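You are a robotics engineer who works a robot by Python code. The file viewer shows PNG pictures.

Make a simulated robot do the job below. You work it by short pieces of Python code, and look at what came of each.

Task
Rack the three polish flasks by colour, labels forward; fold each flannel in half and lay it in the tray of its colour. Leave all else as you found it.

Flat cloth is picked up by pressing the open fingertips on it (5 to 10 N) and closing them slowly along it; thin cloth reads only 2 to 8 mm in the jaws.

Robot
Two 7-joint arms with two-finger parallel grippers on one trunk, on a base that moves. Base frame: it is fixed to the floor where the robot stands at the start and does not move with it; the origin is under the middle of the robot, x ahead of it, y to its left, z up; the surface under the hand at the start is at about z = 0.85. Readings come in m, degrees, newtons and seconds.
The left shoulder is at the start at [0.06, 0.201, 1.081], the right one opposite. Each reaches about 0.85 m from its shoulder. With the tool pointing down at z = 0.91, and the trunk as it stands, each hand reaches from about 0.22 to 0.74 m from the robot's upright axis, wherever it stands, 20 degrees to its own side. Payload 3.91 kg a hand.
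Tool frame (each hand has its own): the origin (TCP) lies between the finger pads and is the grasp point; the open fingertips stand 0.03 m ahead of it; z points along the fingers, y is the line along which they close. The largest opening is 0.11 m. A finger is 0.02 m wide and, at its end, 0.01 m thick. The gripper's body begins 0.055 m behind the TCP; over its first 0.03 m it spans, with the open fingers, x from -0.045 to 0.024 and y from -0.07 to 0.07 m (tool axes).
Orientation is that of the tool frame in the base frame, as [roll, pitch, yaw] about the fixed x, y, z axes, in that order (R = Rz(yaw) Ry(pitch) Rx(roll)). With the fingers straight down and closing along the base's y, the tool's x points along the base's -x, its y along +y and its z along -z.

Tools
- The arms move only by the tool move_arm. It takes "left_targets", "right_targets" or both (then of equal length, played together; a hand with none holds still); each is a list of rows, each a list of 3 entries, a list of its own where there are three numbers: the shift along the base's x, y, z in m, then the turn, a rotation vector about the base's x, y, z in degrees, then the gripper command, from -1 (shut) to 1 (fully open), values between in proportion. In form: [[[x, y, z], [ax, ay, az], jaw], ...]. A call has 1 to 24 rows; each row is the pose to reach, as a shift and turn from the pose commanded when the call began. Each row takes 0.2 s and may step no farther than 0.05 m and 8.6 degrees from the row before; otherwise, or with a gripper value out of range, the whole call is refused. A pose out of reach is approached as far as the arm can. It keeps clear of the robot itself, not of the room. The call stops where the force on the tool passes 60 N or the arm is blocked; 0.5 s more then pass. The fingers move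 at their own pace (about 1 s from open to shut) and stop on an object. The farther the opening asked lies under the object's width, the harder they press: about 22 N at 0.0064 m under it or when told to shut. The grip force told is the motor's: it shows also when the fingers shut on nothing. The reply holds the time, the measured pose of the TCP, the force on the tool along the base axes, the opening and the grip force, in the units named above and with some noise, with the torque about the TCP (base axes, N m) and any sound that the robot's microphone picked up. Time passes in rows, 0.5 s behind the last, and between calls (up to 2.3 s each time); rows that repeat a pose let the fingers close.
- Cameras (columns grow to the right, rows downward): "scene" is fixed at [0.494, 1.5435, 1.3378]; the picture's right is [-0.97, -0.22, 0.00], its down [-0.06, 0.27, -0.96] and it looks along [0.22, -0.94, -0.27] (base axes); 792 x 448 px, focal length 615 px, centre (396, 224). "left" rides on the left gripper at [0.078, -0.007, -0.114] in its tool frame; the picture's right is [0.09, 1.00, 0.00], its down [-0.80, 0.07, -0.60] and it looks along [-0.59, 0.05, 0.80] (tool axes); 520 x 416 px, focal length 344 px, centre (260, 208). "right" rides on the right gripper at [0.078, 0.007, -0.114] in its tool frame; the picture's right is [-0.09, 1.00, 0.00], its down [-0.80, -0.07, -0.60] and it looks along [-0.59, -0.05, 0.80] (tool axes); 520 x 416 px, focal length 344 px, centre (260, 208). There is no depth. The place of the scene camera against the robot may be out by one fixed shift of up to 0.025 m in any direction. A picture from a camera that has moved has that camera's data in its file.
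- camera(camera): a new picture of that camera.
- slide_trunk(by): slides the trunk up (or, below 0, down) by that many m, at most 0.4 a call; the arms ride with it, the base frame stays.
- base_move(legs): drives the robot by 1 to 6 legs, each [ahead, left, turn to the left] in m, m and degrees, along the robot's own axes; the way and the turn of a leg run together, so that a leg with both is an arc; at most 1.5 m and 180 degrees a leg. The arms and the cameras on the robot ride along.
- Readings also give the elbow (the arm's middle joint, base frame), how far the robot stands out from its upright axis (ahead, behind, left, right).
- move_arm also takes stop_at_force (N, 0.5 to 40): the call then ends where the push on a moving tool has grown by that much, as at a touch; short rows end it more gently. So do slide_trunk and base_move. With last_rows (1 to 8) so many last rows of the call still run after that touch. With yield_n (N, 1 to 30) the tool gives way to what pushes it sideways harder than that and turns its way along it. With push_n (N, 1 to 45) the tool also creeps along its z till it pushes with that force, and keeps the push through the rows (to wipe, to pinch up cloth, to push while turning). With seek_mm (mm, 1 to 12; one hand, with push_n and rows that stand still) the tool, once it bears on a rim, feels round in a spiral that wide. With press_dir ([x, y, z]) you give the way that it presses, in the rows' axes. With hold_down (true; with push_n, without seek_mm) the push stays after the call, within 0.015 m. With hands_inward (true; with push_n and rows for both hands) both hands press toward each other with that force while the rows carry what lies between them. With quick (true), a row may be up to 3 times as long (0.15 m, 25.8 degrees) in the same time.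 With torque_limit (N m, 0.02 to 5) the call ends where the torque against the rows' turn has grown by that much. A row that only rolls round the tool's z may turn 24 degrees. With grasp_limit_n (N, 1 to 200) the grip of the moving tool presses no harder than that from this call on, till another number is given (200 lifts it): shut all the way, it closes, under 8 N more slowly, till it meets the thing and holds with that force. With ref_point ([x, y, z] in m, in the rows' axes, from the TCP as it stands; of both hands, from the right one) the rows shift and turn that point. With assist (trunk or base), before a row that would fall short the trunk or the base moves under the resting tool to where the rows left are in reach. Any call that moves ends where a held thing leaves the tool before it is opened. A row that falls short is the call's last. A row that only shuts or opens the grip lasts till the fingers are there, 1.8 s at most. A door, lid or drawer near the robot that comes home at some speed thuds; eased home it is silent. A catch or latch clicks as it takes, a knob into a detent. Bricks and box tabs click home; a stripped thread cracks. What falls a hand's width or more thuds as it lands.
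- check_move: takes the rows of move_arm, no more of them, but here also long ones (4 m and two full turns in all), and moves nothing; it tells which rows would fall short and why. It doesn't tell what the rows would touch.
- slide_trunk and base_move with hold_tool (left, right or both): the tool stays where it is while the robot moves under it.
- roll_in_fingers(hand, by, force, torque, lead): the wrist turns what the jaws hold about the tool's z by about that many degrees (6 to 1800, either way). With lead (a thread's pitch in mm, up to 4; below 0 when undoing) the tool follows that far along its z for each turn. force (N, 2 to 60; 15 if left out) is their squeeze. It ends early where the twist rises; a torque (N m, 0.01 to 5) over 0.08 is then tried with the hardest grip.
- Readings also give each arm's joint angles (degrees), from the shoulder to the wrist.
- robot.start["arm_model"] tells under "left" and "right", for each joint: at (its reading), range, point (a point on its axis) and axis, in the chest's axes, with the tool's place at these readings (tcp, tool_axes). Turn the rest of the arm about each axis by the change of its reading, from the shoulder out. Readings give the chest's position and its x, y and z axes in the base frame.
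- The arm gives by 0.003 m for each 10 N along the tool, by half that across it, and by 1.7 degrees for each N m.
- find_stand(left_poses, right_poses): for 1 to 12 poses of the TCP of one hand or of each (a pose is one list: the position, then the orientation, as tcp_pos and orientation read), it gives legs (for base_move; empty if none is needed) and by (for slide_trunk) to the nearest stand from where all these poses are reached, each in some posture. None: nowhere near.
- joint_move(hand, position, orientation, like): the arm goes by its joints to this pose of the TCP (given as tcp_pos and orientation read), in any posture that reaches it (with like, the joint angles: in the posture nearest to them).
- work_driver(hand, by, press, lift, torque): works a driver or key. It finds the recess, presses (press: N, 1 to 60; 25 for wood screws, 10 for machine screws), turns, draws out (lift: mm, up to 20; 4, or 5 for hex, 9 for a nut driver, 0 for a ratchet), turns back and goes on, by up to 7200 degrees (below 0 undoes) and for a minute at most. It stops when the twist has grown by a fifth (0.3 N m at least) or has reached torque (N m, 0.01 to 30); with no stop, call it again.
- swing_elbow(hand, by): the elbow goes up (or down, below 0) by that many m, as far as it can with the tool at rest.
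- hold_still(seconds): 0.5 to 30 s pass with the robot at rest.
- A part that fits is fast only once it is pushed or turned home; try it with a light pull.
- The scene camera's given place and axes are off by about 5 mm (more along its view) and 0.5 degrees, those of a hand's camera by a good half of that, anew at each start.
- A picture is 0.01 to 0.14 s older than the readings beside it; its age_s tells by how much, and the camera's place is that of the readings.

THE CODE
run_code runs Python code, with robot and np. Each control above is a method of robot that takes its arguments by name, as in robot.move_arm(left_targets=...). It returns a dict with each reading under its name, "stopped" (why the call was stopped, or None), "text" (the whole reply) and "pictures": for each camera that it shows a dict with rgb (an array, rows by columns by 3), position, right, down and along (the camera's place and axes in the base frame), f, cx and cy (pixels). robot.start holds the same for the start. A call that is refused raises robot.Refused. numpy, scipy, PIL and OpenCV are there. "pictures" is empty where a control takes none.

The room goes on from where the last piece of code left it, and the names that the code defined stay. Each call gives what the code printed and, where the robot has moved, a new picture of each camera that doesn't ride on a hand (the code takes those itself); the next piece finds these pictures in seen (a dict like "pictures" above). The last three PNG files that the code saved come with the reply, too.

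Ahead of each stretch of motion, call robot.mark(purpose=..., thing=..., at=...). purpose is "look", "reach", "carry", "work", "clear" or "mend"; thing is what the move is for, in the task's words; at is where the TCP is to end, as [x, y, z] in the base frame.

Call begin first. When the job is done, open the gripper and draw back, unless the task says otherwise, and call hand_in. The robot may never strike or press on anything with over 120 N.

Request:
begin()

```text
The code runs in /workdir/runs/start0.
time_s: 0.0
left_tcp_pos: [0.3954, 0.2044, 1.1313]
left_orientation: [179.9, -0.2, 180.0]
left_contact_force: [0.0, 0.3, 0.3]
left_moment: [-0.01, -0.04, -0.01]
left_finger_gap: 0.1102
left_gripper_force: 0.0
left_joint angles: [-15.0, 8.2, -0.6, 99.3, -19.7, 78.4, 19.4]
left_elbow: [0.1059, 0.3045, 1.4011]
right_tcp_pos: [0.4119, -0.17, 1.0705]
right_orientation: [180.0, 0.0, -180.0]
right_contact_force: [0.1, -0.8, 0.7]
right_moment: [-0.03, 0.01, 0.01]
right_finger_gap: 0.1099
right_gripper_force: 0.1
right_joint angles: [-10.7, 15.7, 5.7, 103.6, -22.4, 68.2, 26.1]
right_elbow: [0.1491, -0.2965, 1.3917]
trunk travel left (down, up): [-0.525, 0.065]
robot x, y, heading: [-0.0002, -0.0006, -0.3]
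stands out: [0.462, 0.287, 0.374, 0.366]
chest position: [0.0011, 0.0007, 1.0804]
chest axes: [[1.0, 0.0, -0.0015], [0.0, 1.0, -0.0001], [0.0015, 0.0001, 1.0]]
at 0 s; pictures: scene
```

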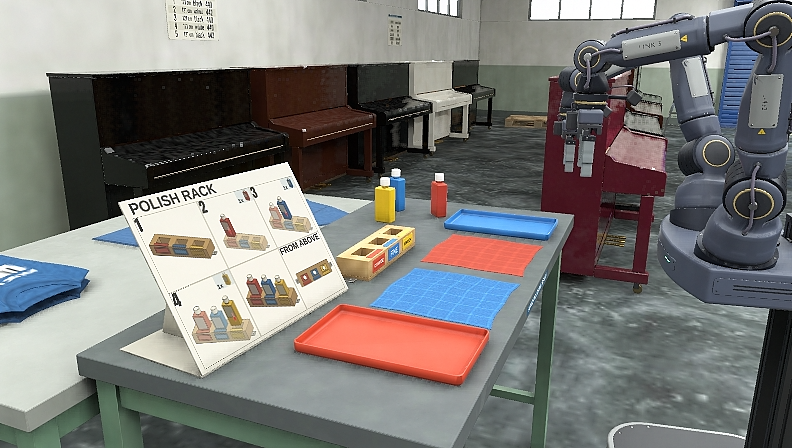

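```python
from PIL import Image
import numpy as np, cv2
print(robot.start.keys())
print(robot.start['arm_model'])
P={}
for c in ['scene','left','right']:
    r=robot.camera(camera=c)
    p=r['pictures'][c]
    P[c]=p
    print(c,{k:v for k,v in p.items() if k!='rgb'})
im=Image.fromarray(P['scene']['rgb']).crop((100,150,600,400)).resize((1500,750),Image.LANCZOS); im.save('s.png')
Image.fromarray(P['left']['rgb']).resize((1040,832),Image.LANCZOS).save('l.png')
Image.fromarray(P['right']['rgb']).resize((1040,832),Image.LANCZOS).save('r.png')
```

```text
dict_keys(['stopped', 'text', 'time_s', 'left_tcp_pos', 'left_orientation', 'left_contact_force', 'left_moment', 'left_finger_gap', 'left_gripper_force', 'left_joint angles', 'left_elbow', 'right_tcp_pos', 'right_orientation', 'right_contact_force', 'right_moment', 'right_finger_gap', 'right_gripper_force', 'right_joint angles', 'right_elbow', 'trunk travel left (down, up)', 'robot x, y, heading', 'stands out', 'chest position', 'chest axes', 'pictures', 'arm_model'])
{'left': {'at': [-14.97, 8.2, -0.62, 99.28, -19.74, 78.37, 19.36], 'range': [[-129.0, 129.0], [-84.0, 118.0], [-147.0, 147.0], [2.0, 152.0], [-164.0, 164.0], [-115.0, 115.0], [-172.0, 172.0]], 'point': [[0.0586, 0.1462, -0.1509], [0.0584, 0.2013, 0.0003], [0.0723, 0.2322, 0.0959], [0.1045, 0.3043, 0.3189], [0.1968, 0.2719, 0.299], [0.393, 0.203, 0.2566], [0.3931, 0.203, 0.1866]], 'axis': [[-0.0014, 0.3428, 0.9394], [0.2588, 0.9075, -0.3308], [-0.1364, -0.3047, -0.9426], [0.2485, 0.9106, -0.3303], [-0.9245, 0.3247, 0.1998], [0.3316, 0.9434, 0.0008], [-0.002, -0.0001, 1.0]], 'slides': [False, False, False, False, False, False, False], 'tcp': [0.3934, 0.203, 0.0516], 'tool_axes': [[-1.0, 0.0001, -0.002], [0.0001, 1.0, 0.0001], [0.002, 0.0001, -1.0]]}, 'right': {'at':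 [-10.75, 15.75, 5.72, 103.55, -22.44, 68.24, 26.12], 'range': [[-129.0, 129.0], [-84.0, 118.0], [-147.0, 147.0], [2.0, 152.0], [-164.0, 164.0], [-115.0, 115.0], [-172.0, 172.0]], 'point': [[0.0586, -0.1463, -0.1509], [0.0584, -0.2015, 0.0003], [0.0853, -0.2301, 0.0938], [0.1481, -0.297, 0.3119], [0.2314, -0.2562, 0.275], [0.4085, -0.1695, 0.1967], [0.4087, -0.1695, 0.1267]], 'axis': [[0.0014, 0.343, -0.9394], [-0.187, 0.9229, 0.3367], [0.2653, -0.2826, 0.9219], [-0.2803, 0.8922, 0.3541], [0.8347, 0.4087, -0.3691], [-0.44, 0.898, -0.0006], [0.0019, 0.0002, -1.0]], 'slides': [False, False, False, False, False, False, False], 'tcp': [0.4089, -0.1694, -0.0083], 'tool_axes': [[-1.0, 0.0004, -0.0019], [0.0004, 1.0, 0.0002], [0.0019, 0.0002, -1.0]]}}
scene {'position': array([0.494 , 1.5435, 1.3378]), 'right': array([-0.9747, -0.2235,  0.    ]), 'down': array([-0.0609,  0.2657, -0.9621]), 'along': array([ 0.2151, -0.9378, -0.2726]), 'f': 615.4, 'cx': 396.0, 'cy': 224.0, 'age_s': 0.076}
left {'position': array([0.3193, 0.1962, 1.2457]), 'right': array([-0.0879,  0.9961,  0.0013]), 'down': array([0.8034, 0.0701, 0.5914]), 'along': array([ 0.589 ,  0.053 , -0.8064]), 'f': 343.7, 'cx': 260.0, 'cy': 208.0, 'age_s': 0.035}
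right {'position': array([ 0.3336, -0.1631,  1.1839]), 'right': array([ 8.790e-02,  9.961e-01, -4.000e-04]), 'down': array([ 0.8022, -0.0705,  0.593 ]), 'along': array([ 0.5906, -0.0525, -0.8052]), 'f': 343.7, 'cx': 260.0, 'cy': 208.0, 'age_s': 0.046}
at 0 s; pictures: s.png, l.png, r.png
```

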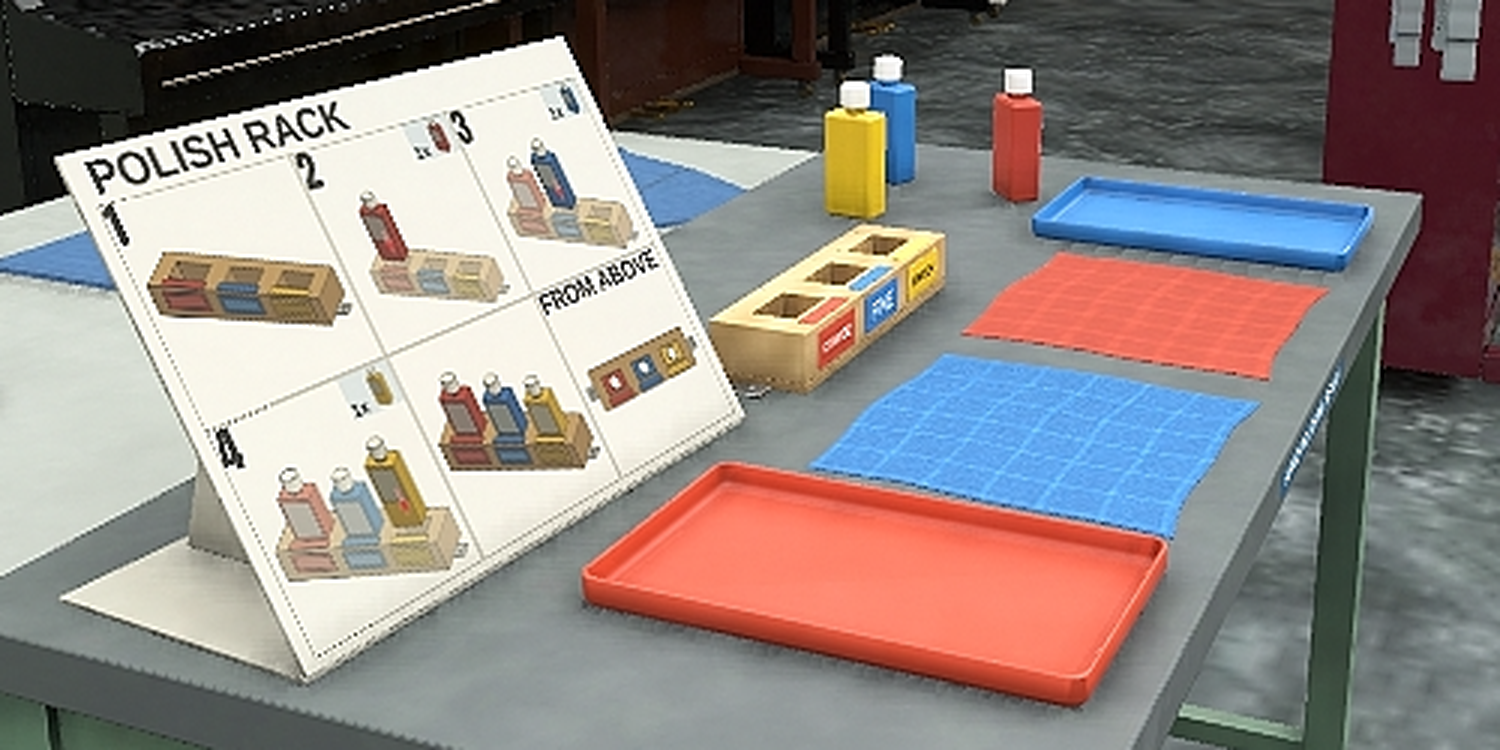

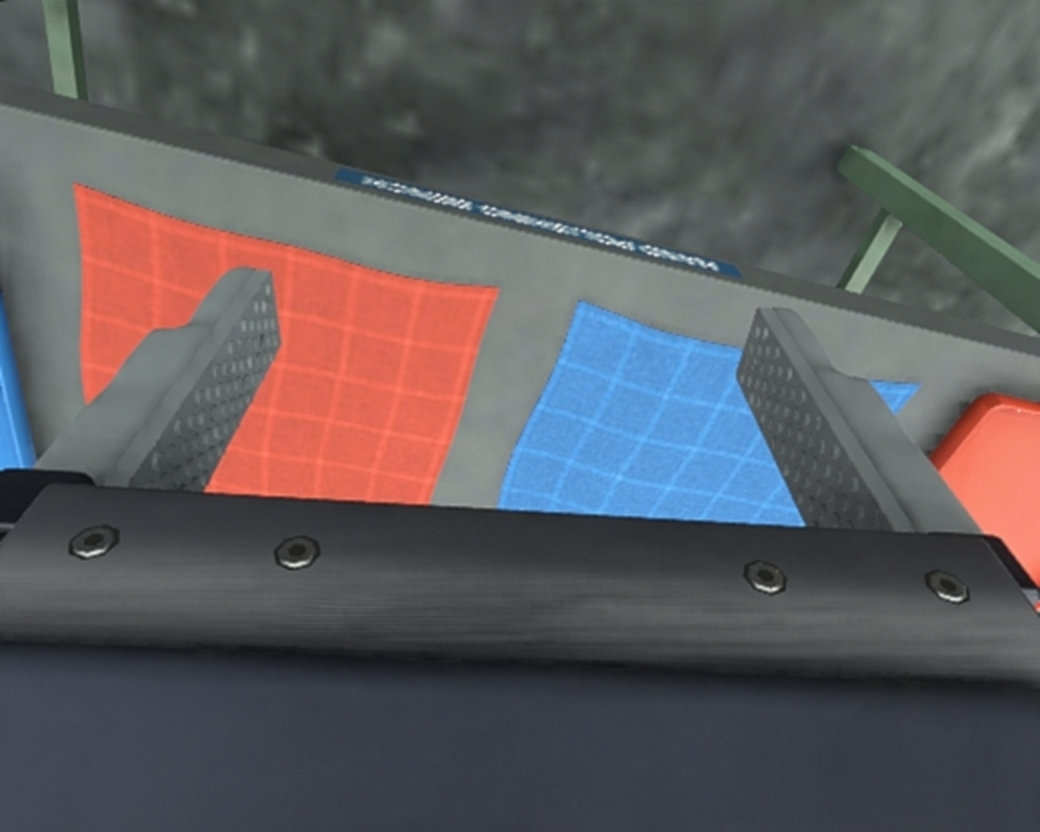

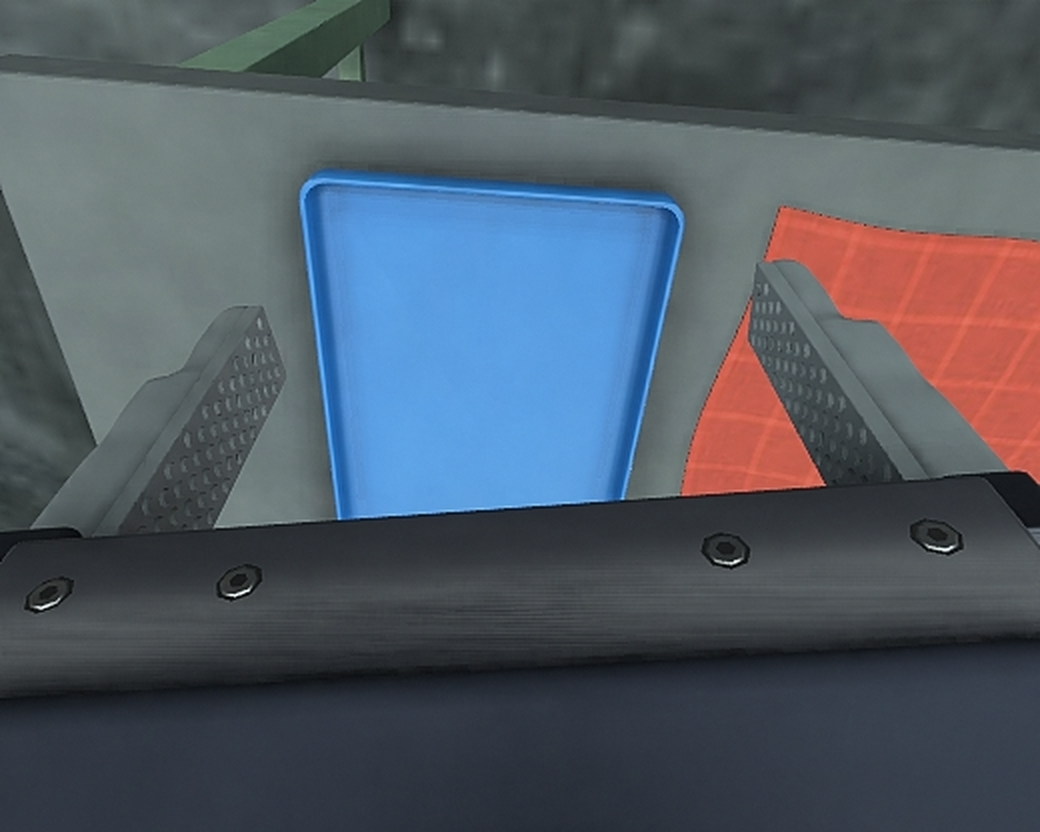

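```python
def ray(p,u,v):
    d=np.array(p['along'])+np.array(p['right'])*(u-p['cx'])/p['f']+np.array(p['down'])*(v-p['cy'])/p['f']
    return np.array(p['position']),d/np.linalg.norm(d)
def unp(p,u,v,z=0.85):
    o,d=ray(p,u,v); return o+d*(z-o[2])/d[2]
def proj(p,X):
    X=np.asarray(X,float)-np.array(p['position'])
    z=X@np.array(p['along'])
    return np.stack([p['cx']+p['f']*(X@np.array(p['right']))/z,p['cy']+p['f']*(X@np.array(p['down']))/z],-1)
def tri(obs):
    A=np.zeros((3,3));b=np.zeros(3)
    for p,u,v in obs:
        o,d=ray(p,u,v);M=np.eye(3)-np.outer(d,d);A+=M;b+=M@o
    X=np.linalg.solve(A,b)
    return X,[float(np.linalg.norm(np.cross(X-ray(p,u,v)[0],ray(p,u,v)[1]))) for p,u,v in obs]
np.set_printoptions(precision=4,suppress=True)
def ortho(p,z,x0,x1,y0,y1,res=0.001,grid=0.05):
    xs=np.arange(x1,x0,-res); ys=np.arange(y1,y0,-res)
    X,Y=np.meshgrid(xs,ys,indexing='ij')
    W=np.stack([X,Y,np.full_like(X,z)],-1)
    uv=proj(p,W).astype(np.float32)
    dep=(W-np.array(p['position']))@np.array(p['along'])
    im=cv2.remap(np.ascontiguousarray(p['rgb']),uv[...,0]-0.5,uv[...,1]-0.5,cv2.INTER_CUBIC)
    im[dep<0]=0
    if grid:
        for gx in np.arange(np.ceil(x0/grid)*grid,x1,grid):
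            r=int(round((x1-gx)/res)); 
            if 0<=r<im.shape[0]:
                im[r]=im[r]*0.6+100; cv2.putText(im,'%.2f'%gx,(2,r-2),0,0.4,(255,255,0),1)
        for gy in np.arange(np.ceil(y0/grid)*grid,y1,grid):
            c=int(round((y1-gy)/res))
            if 0<=c<im.shape[1]:
                im[:,c]=im[:,c]*0.6+100; cv2.putText(im,'%.2f'%gy,(c+2,12),0,0.4,(255,255,0),1)
    return im
Image.fromarray(ortho(P['scene'],0.85,0.2,1.0,-0.6,0.9)).save('o1.png')
a=ortho(P['left'],0.85,0.2,0.6,-0.6,0.9);b=ortho(P['right'],0.85,0.2,0.6,-0.6,0.9)
Image.fromarray(np.vstack([a,b])).save('o2.png')
def crop(p,box,s,name):
    im=Image.fromarray(p['rgb']).crop(box); im=im.resize((im.width*s,im.height*s),Image.LANCZOS); im.save(name)
crop(P['scene'],(325,160,465,290),8,'c.png')
```

```text
at 0 s; pictures: o1.png, o2.png, c.png
```

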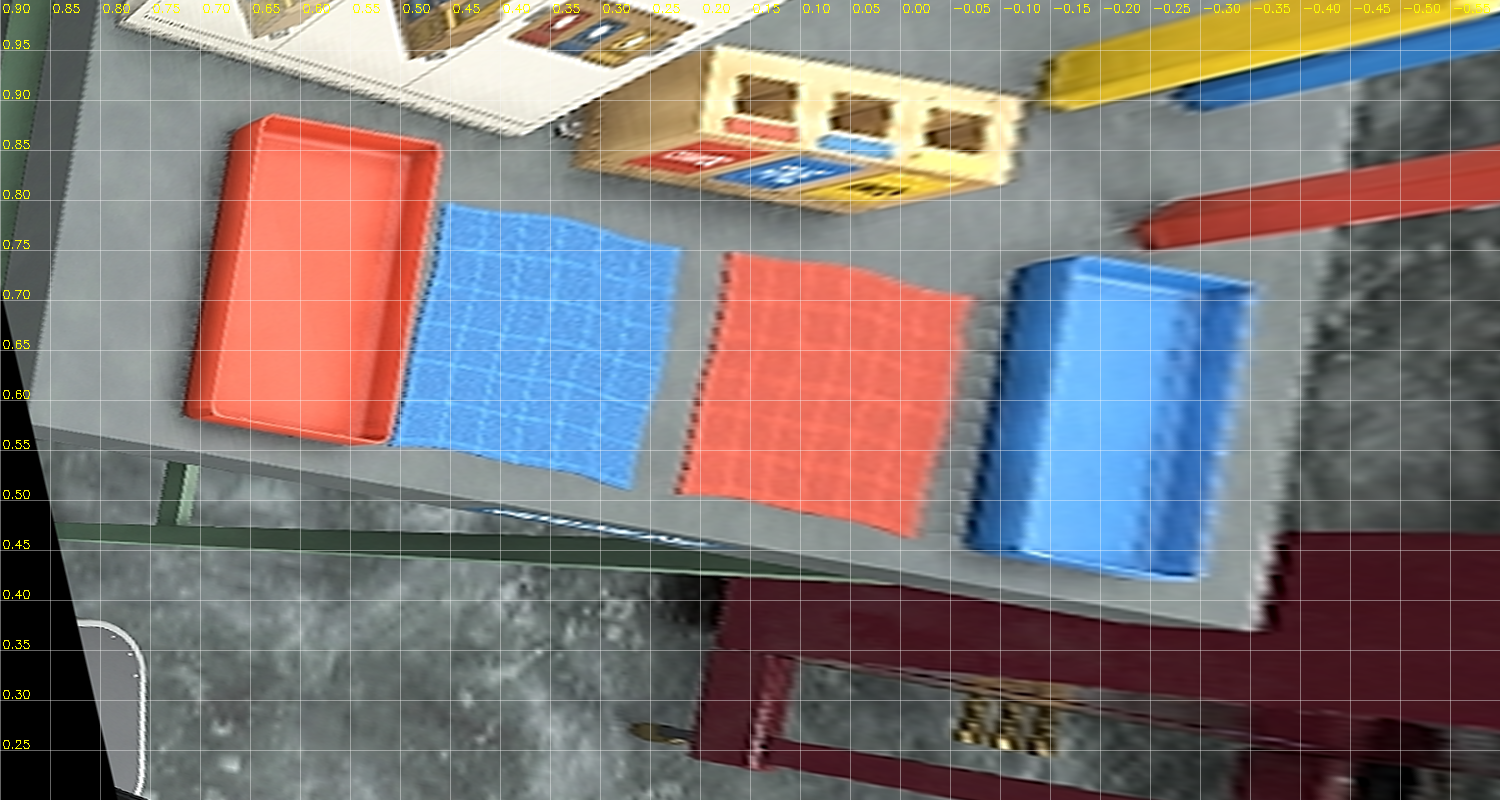

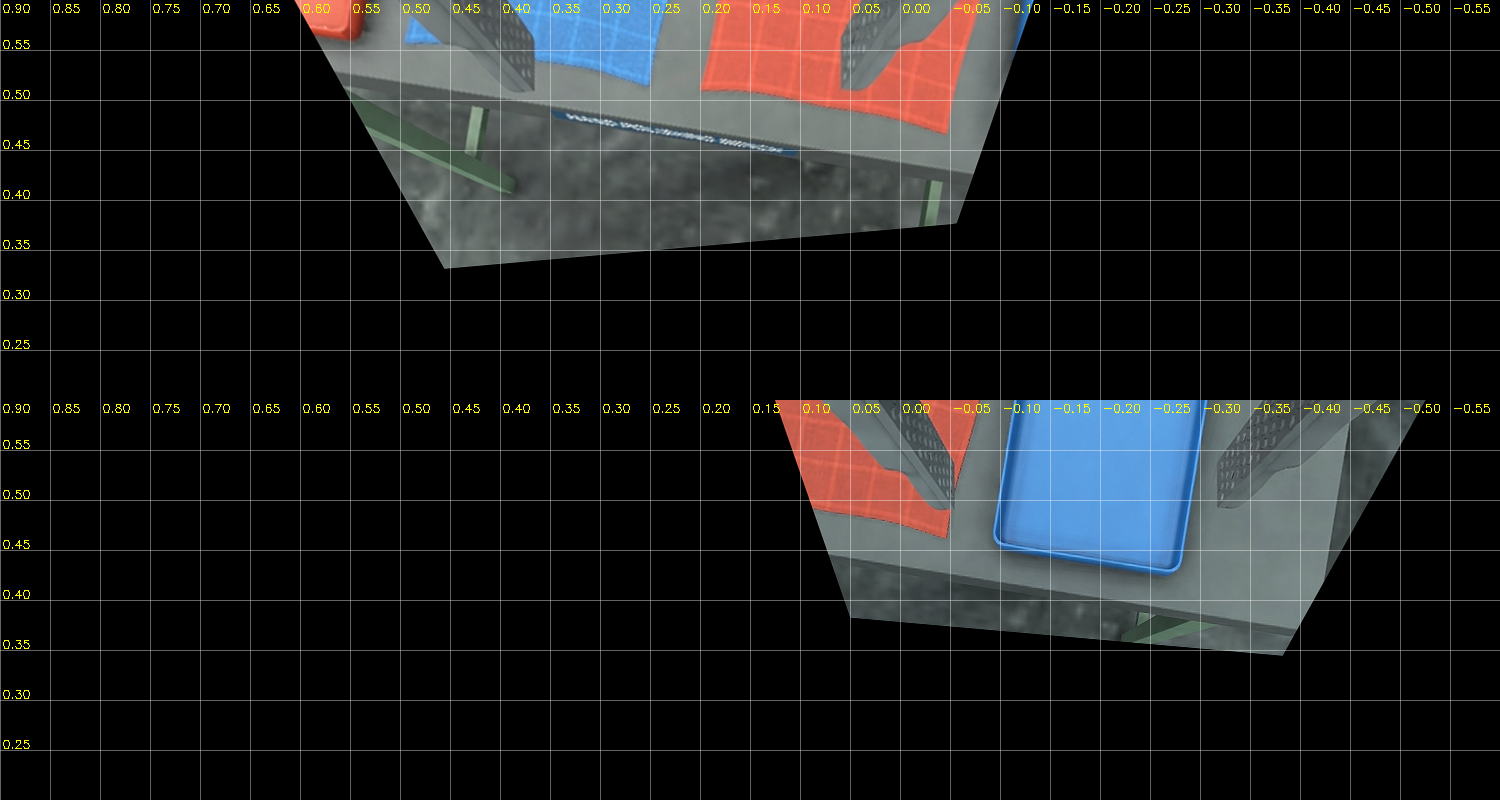

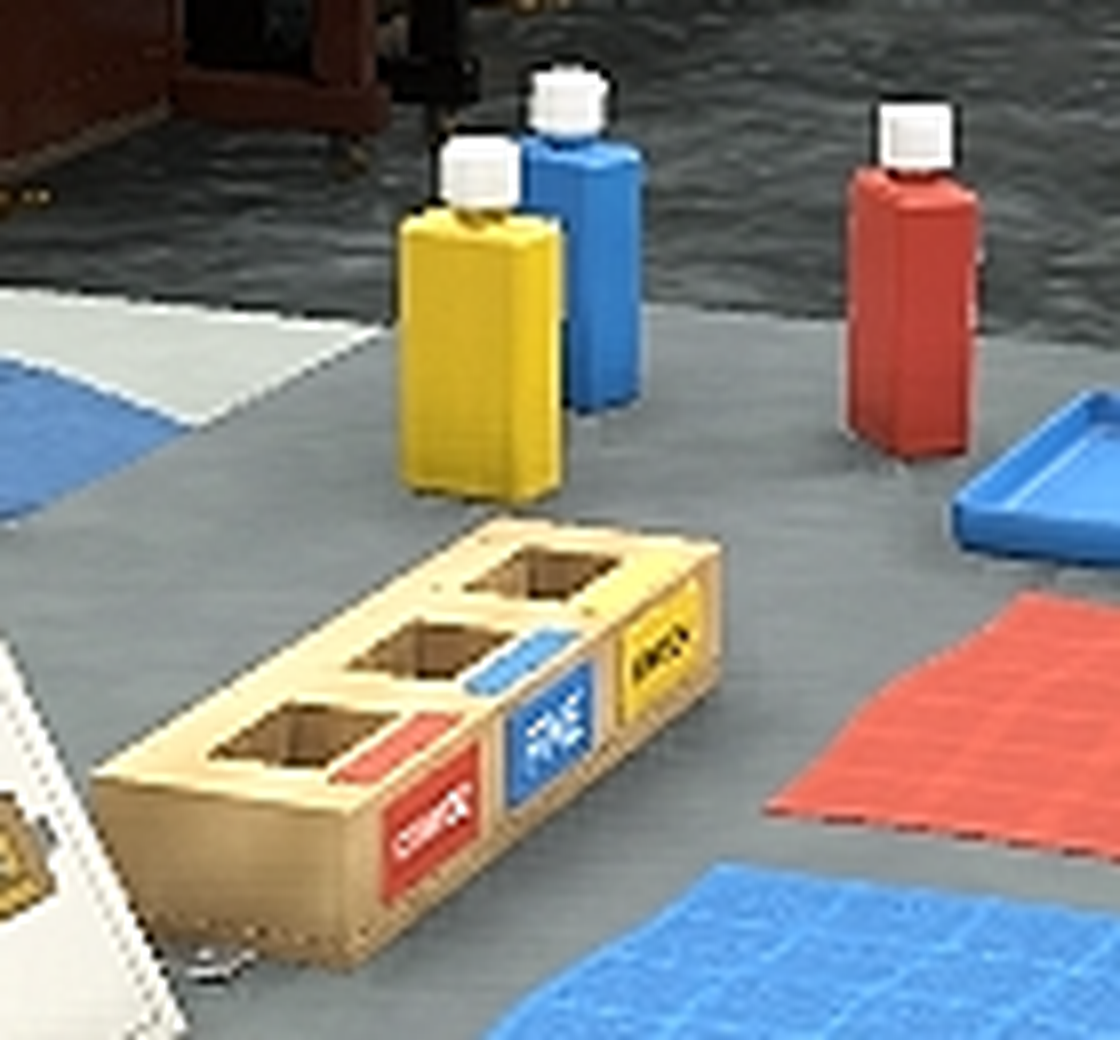

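```python
def cropg(p,box,s,name,step=10,marks=None):
    im=Image.fromarray(p['rgb']).crop(box); im=np.array(im.resize((im.width*s,im.height*s),Image.BICUBIC))
    for u in range(int(np.ceil(box[0]/step))*step,box[2],step):
        c=(u-box[0])*s; cv2.line(im,(c,0),(c,8),(255,0,255),1); cv2.putText(im,str(u),(c+2,20),0,0.4,(255,0,255),1)
    for v in range(int(np.ceil(box[1]/step))*step,box[3],step):
        r=(v-box[1])*s; cv2.line(im,(0,r),(8,r),(255,0,255),1); cv2.putText(im,str(v),(10,r+4),0,0.4,(255,0,255),1)
    if marks is not None:
        for m in marks:
            m=np.asarray(m,float)
            q=((m-np.array(box[:2]))*s).round().astype(int)
            if q.ndim==1: cv2.circle(im,tuple(map(int,q)),3,(0,255,0),1)
            else: cv2.polylines(im,[q.reshape(-1,1,2)],True,(0,255,0),1)
    Image.fromarray(im).save(name); return im
# average several still pictures to cut the grain
def avg(c,n=6):
    ps=[robot.camera(camera=c)['pictures'][c] for _ in range(n)]
    p=dict(ps[-1]); p['rgb']=np.mean([q['rgb'] for q in ps],0).round().astype(np.uint8)
    for k in ['position','right','down','along']: p[k]=np.mean([q[k] for q in ps],0)
    return p
P={c:avg(c) for c in ['scene','left','right']}
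cropg(P['scene'],(410,195,590,335),7,'a.png')
cropg(P['scene'],(280,255,530,400),6,'b.png')
cropg(P['scene'],(560,150,792,448),4,'c.png',20)
```

```text
at 0 s; pictures: a.png, b.png, c.png
```

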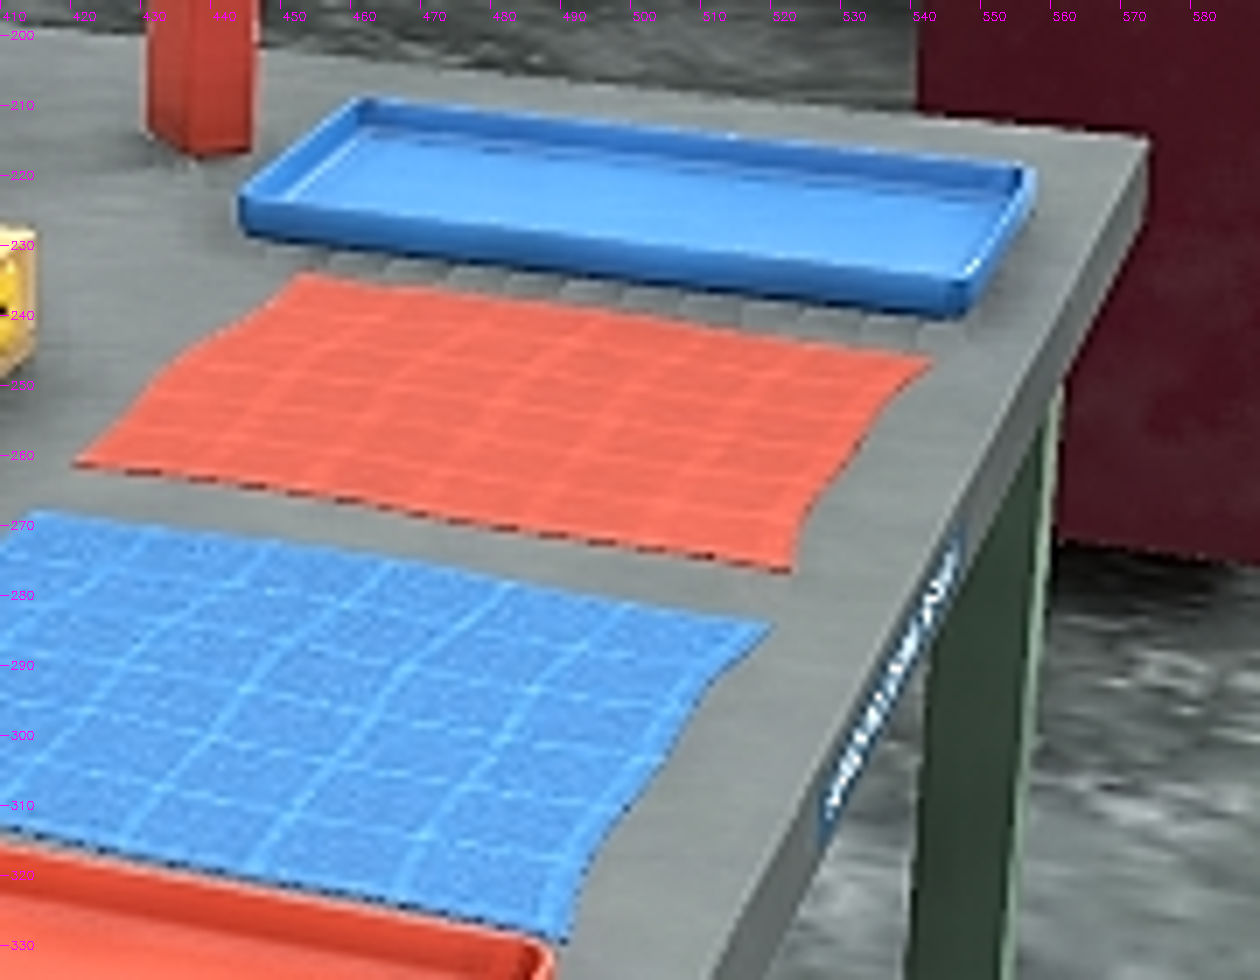

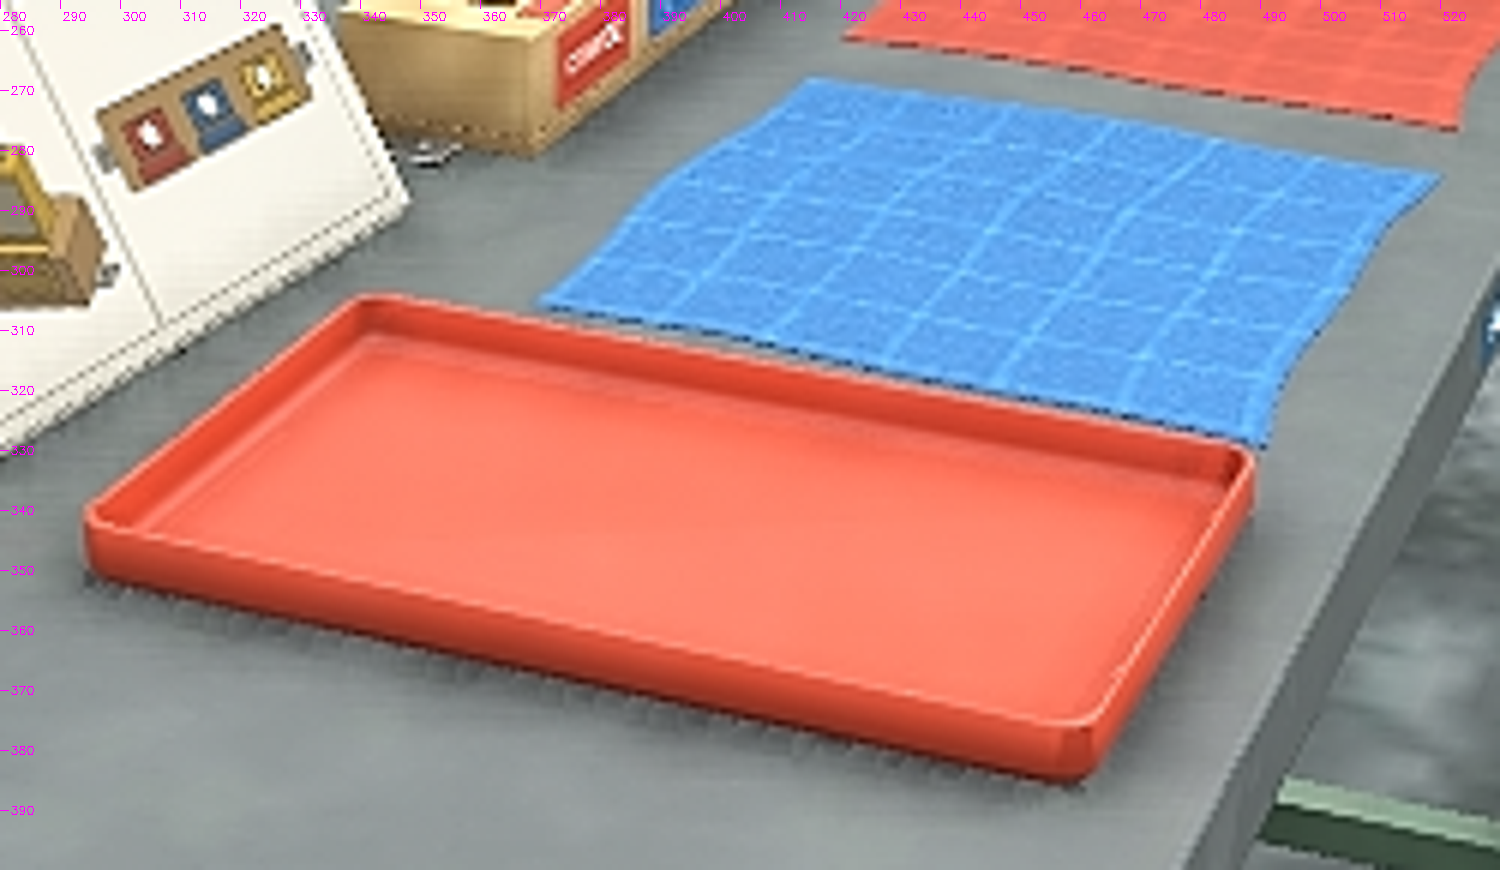

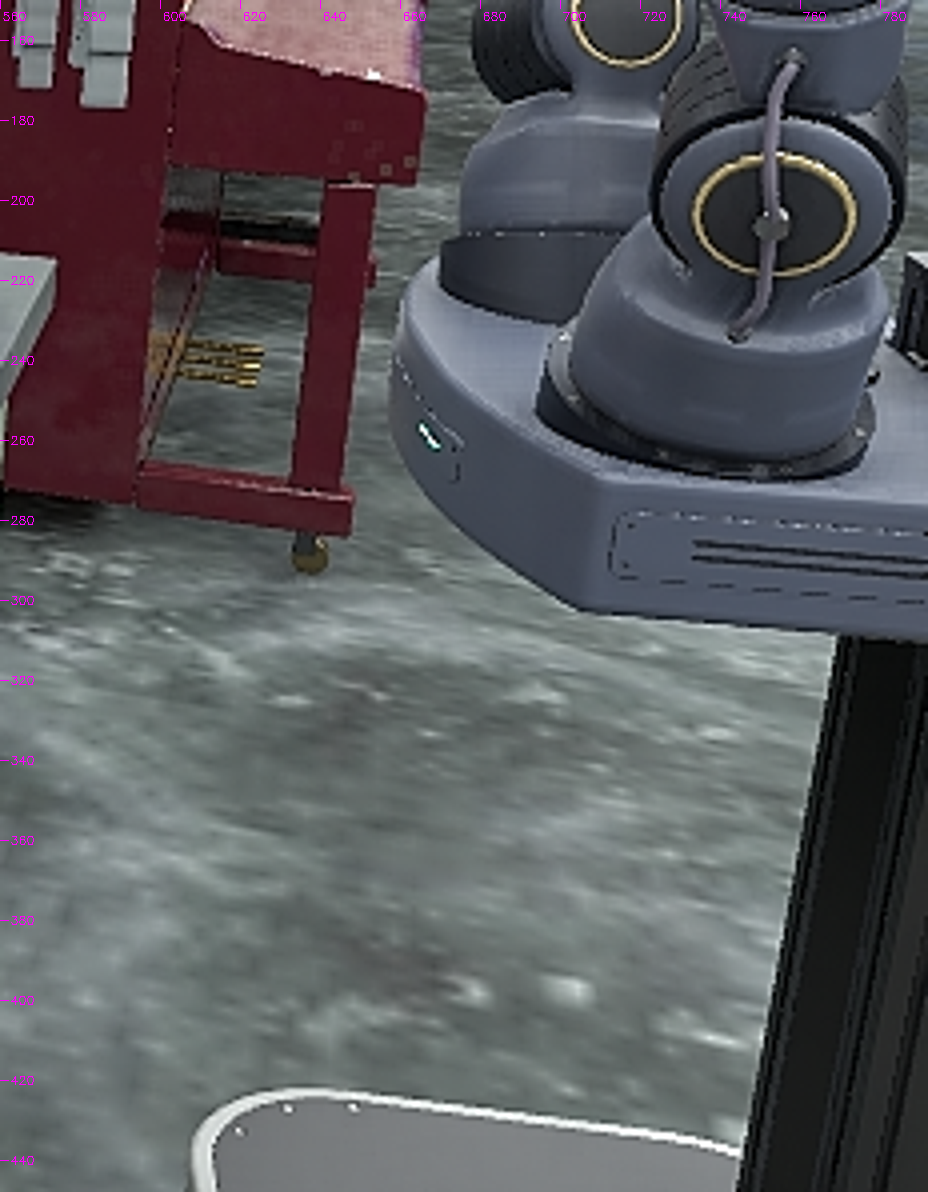

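```python
from scipy.optimize import least_squares
from scipy.spatial.transform import Rotation as Rot
print('tri',tri([(P['left'],37,91.5),(P['right'],390,103.5)]))
Lp=[(37,91.5),(249.5,144),(290,150.5),(461,192)]
Sp=[(543.1,246.1),(523.1,276.9),(520.3,284),(491.1,330)]
W=[unp(P['left'],*q,0.852) for q in Lp]
for w,s in zip(W,Sp): print(w,unp(P['scene'],*s,0.852))
def adj(p,x):
    q=dict(p);R=Rot.from_rotvec(x[3:6]).as_matrix()
    q['position']=np.array(p['position'])+x[:3]
    for k in ['right','down','along']: q[k]=R@np.array(p[k])
    return q
def f(x):
    q=adj(P['scene'],x)
    r=[(proj(q,w)-np.array(s))/0.7 for w,s in zip(W,Sp)]
    return np.r_[np.ravel(r),x[:3]/0.015,x[3:]/np.radians(0.4)]
s=least_squares(f,np.zeros(6)); print(s.x,s.fun)
SX=s.x; S=adj(P['scene'],SX)
cropg(P['scene'],(365,160,455,230),14,'a.png',5)
cropg(P['scene'],(330,218,425,290),14,'b.png',5)
cropg(P['scene'],(110,155,360,385),5,'c.png',20)
for n,q in dict(redNR=(543.1,246.1),redNL=(523.1,276.9),redFL=(420,261.3),redFR=(452.9,234),blNR=(520.3,284),blNL=(491.1,330),blFR=(414.3,267.9),blFL=(369.5,305),tabNR=(574,215.3),tabFL=(77,355)).items(): print(n,unp(S,*q,0.852))
o,d=ray(S,657,245); print('plate',o+d*(0.0-o[1])/d[1])
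o,d=ray(S,608,435)
for z in [0.2,0.25,0.3,0.35]: print('base',unp(S,612,432,z),unp(S,680,425,z))
for v in [260,300,400,447]:
    o,d=ray(S,{260:559,300:557,400:549,447:545}[v],v); print('leg',o+d*(-0.33-o[1])/d[1])
```

```text
tri (array([ 0.4642, -0.0458,  0.8499]), [0.0017474122690422245, 0.0017474122690420142])
[ 0.4653 -0.0449  0.852 ] [ 0.4623 -0.0092  0.852 ]
[0.5092 0.2003 0.852 ] [0.5057 0.2294 0.852 ]
[0.5137 0.252  0.852 ] [0.5103 0.2746 0.852 ]
[0.5557 0.495  0.852 ] [0.5538 0.5166 0.852 ]
[-0.0024 -0.0052  0.004  -0.0028  0.0004  0.0041] [ 0.1027 -0.321  -0.2931 -0.3846 -0.4357  0.8327  0.55   -0.1906 -0.1583
 -0.3459  0.2643 -0.4064  0.0524  0.5841]
redNR [ 0.4656 -0.0429  0.852 ]
redNL [0.5088 0.2019 0.852 ]
redFL [0.7558 0.1501 0.852 ]
redFR [ 0.7108 -0.0986  0.852 ]
blNR [0.5133 0.2482 0.852 ]
blNL [0.5564 0.4956 0.852 ]
blFR [0.7598 0.1996 0.852 ]
blFL [0.8034 0.4357 0.852 ]
tabNR [ 0.3732 -0.3877  0.852 ]
tabFL [1.2233 0.7515 0.852 ]
plate [0.1971 0.     0.8879]
base [ 0.2153 -0.2436  0.2   ] [ 0.0011 -0.3323  0.2   ]
base [ 0.2274 -0.1655  0.25  ] [ 0.0226 -0.2504  0.25  ]
base [ 0.2395 -0.0875  0.3   ] [ 0.044  -0.1685  0.3   ]
base [ 0.2516 -0.0095  0.35  ] [ 0.0655 -0.0865  0.35  ]
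leg [ 0.4103 -0.33    0.7217]
leg [ 0.4071 -0.33    0.5891]
leg [ 0.4081 -0.33    0.2336]
leg [ 0.4093 -0.33    0.054 ]
at 0 s; pictures: a.png, b.png, c.png
```

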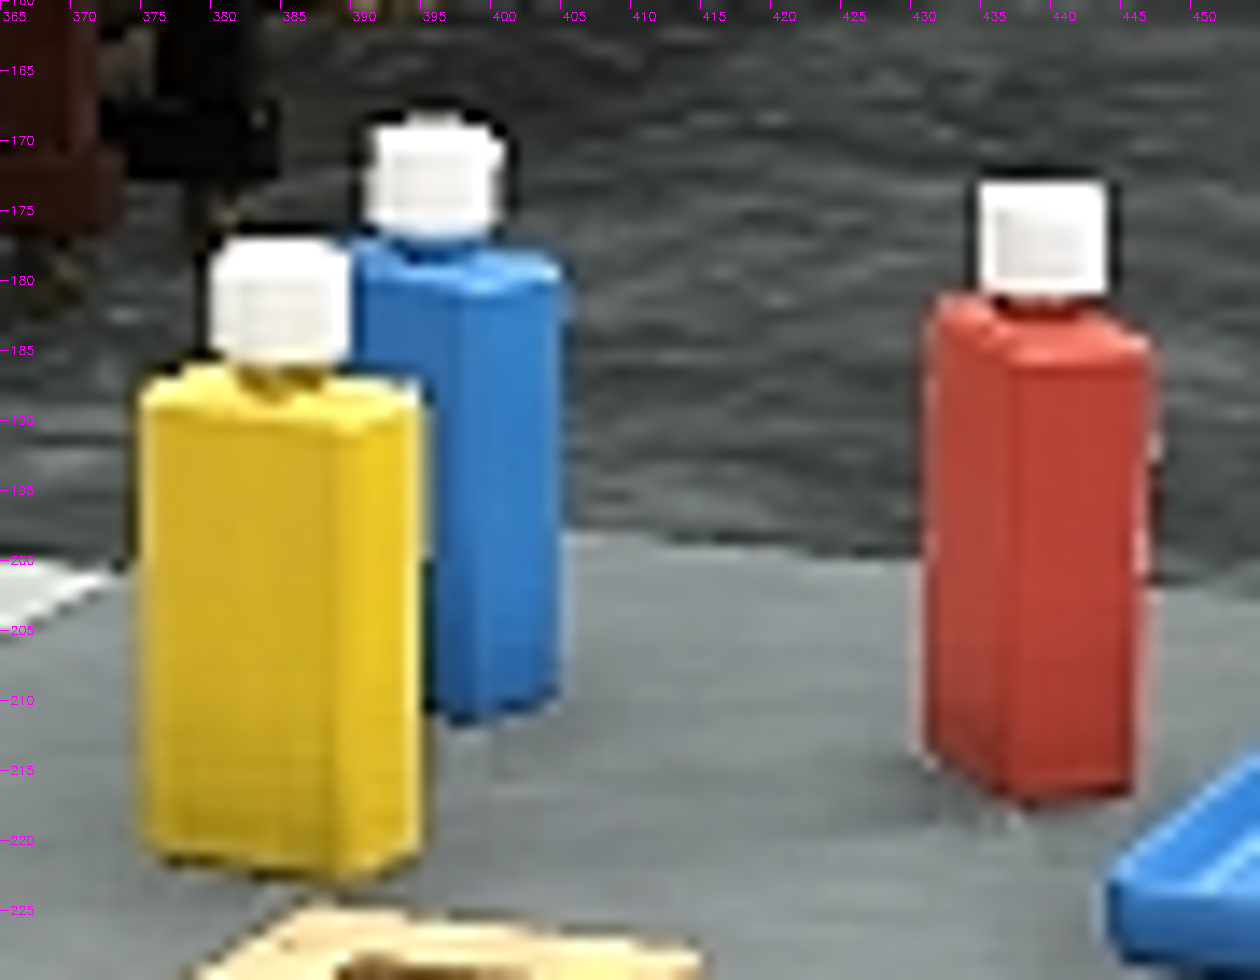

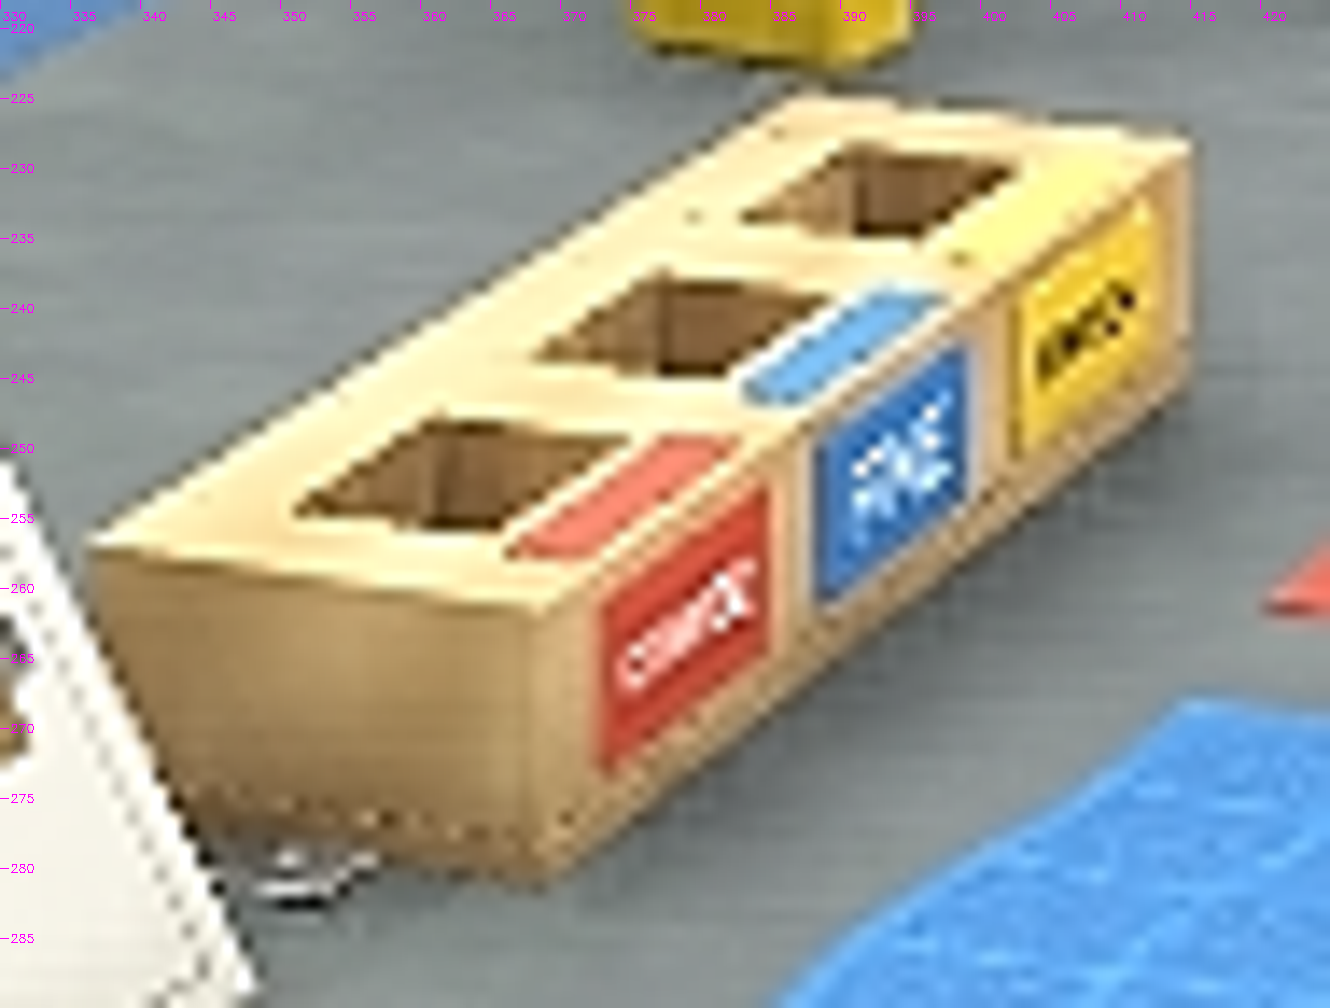

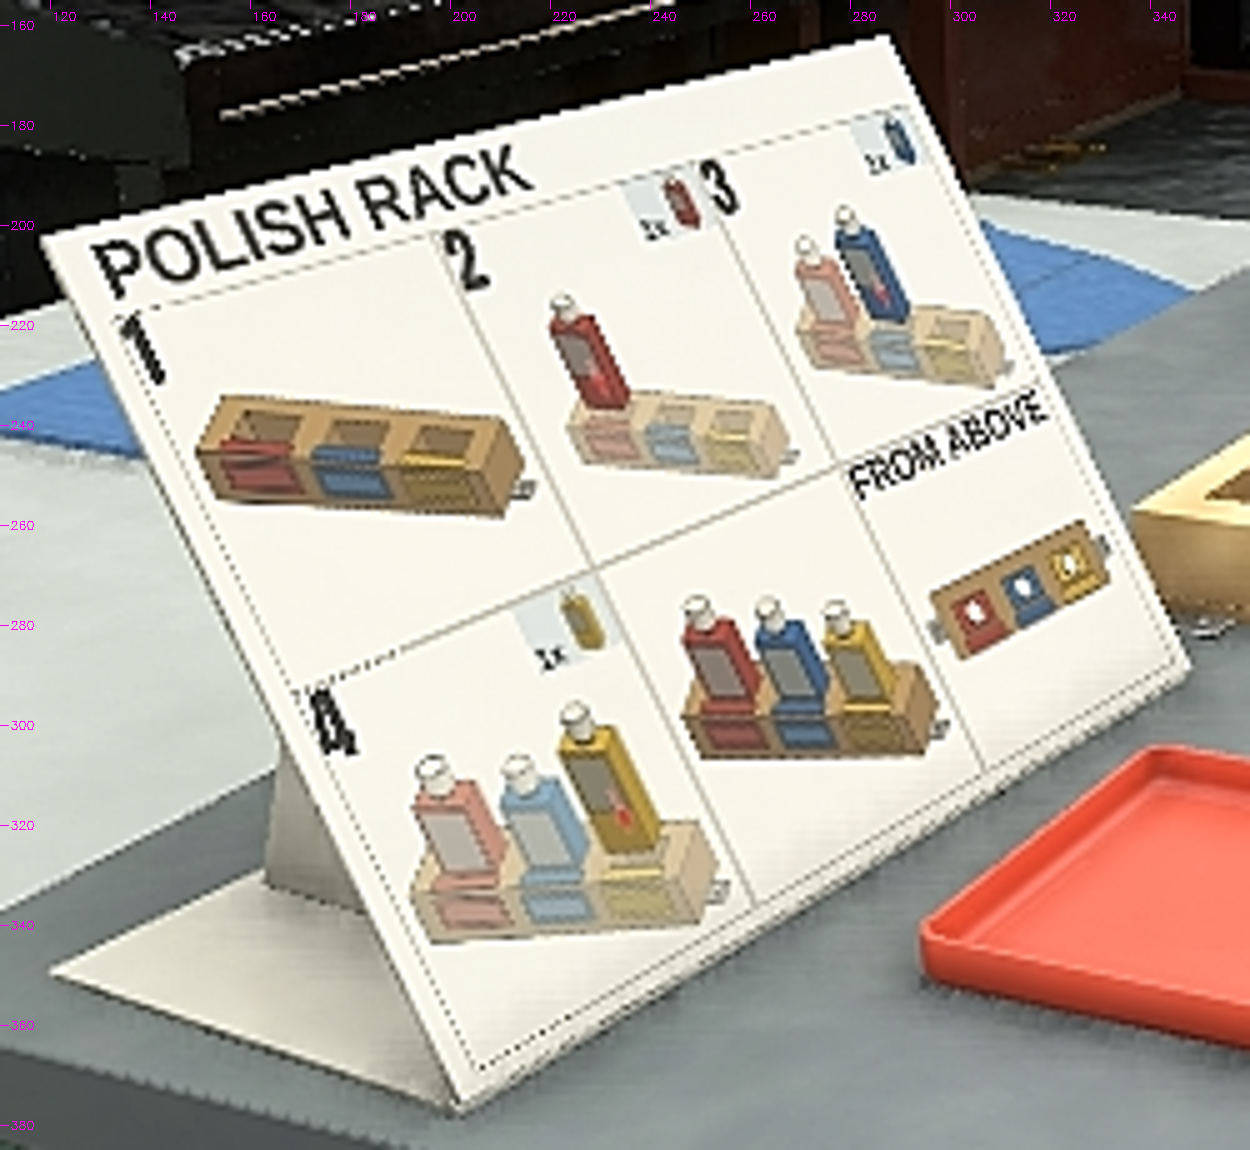

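```python
def B(X,Y): return (330+X/14,218+Y/14)
def A(X,Y): return (365+X/14,160+Y/14)
def height(p,foot,u,v):
    o,d=ray(p,u,v); t=((foot[:2]-o[:2])@d[:2])/(d[:2]@d[:2]); return (o+d*t)[2]
fl=unp(S,*B(545,888)); fr=unp(S,*B(1193,378)); print(fl,fr,height(S,fl,*B(540,610)),height(S,fr,*B(1193,147)))
zr=0.893
for n,q in dict(FL=(540,610),BL=(85,545),FR=(1193,147),BR=(800,92)).items(): print(n,unp(S,*B(*q),zr))
for n,qs in dict(red=[(290,512),(495,533),(635,438),(440,415)],blue=[(530,357),(720,378),(838,298),(660,272)],yel=[(738,218),(915,238),(1022,167),(852,145)]).items():
    w=np.array([unp(S,*B(*q),zr) for q in qs]); print(n,w.mean(0),np.linalg.norm(w-np.roll(w,1,0),axis=1))
for n,(bot,top,cap) in dict(yel=([(145,855),(345,882),(425,848)],(345,425),(282,245)),red=([(925,752),(1008,803),(1138,793)],(1012,370),(1042,186)),blue=([(470,723),(470,723),(562,700)],(470,290),(435,125))).items():
    w=np.array([unp(S,*A(*q)) for q in bot]); c=(w[0]+w[2])/2
    print(n,w,c,height(S,w[1],*A(*top)),height(S,c,*A(*cap)),unp(S,*A(*cap),0.977))
def C(X,Y): return (110+X/5,155+Y/5)
print('card',unp(S,*C(460,1115)),unp(S,*C(1193,668)),unp(S,*C(50,970)))
for z in [1.05,1.08,1.1]: print(z,unp(S,*C(42,240),z),unp(S,*C(888,36),z))
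```

```text
[0.8412 0.3043 0.85  ] [0.7941 0.0187 0.85  ] 0.8965889663562434 0.8953043082425873
FL [0.8443 0.2944 0.893 ]
BL [0.9246 0.2805 0.893 ]
FR [0.7961 0.0109 0.893 ]
BR [ 0.8772 -0.009   0.893 ]
red [0.8748 0.2309 0.893 ] [0.0562 0.0357 0.0543 0.0357]
blue [0.86   0.1422 0.893 ] [0.0549 0.0353 0.0509 0.0357]
yel [0.8461 0.0532 0.893 ] [0.0524 0.0347 0.0503 0.0351]
yel [[ 0.958  -0.1869  0.85  ]
 [ 0.9111 -0.1758  0.85  ]
 [ 0.9008 -0.2063  0.85  ]] [ 0.9294 -0.1966  0.85  ] 0.9493842563354162 0.9828223325060115 [ 0.9367 -0.2247  0.977 ]
red [[ 0.81   -0.3117  0.85  ]
 [ 0.7846 -0.2723  0.85  ]
 [ 0.758  -0.2874  0.85  ]] [ 0.784  -0.2995  0.85  ] 0.9472091369070663 0.9826312461200899 [ 0.7887 -0.3283  0.977 ]
blue [[ 0.9154 -0.3134  0.85  ]
 [ 0.9154 -0.3134  0.85  ]
 [ 0.8995 -0.3388  0.85  ]] [ 0.9074 -0.3261  0.85  ] 0.9504103150870984 0.9859645566528993 [ 0.9366 -0.3687  0.977 ]
card [0.9824 0.7686 0.85  ] [0.8723 0.3557 0.85  ] [1.17   0.7128 0.85  ]
1.05 [1.3023 0.5019 1.05  ] [ 1.1586 -0.0155  1.05  ]
1.08 [1.2189 0.6085 1.08  ] [1.09   0.1443 1.08  ]
1.1 [1.1634 0.6795 1.1   ] [1.0443 0.2508 1.1   ]
at 0 s; pictures: none, as the robot has not moved
```

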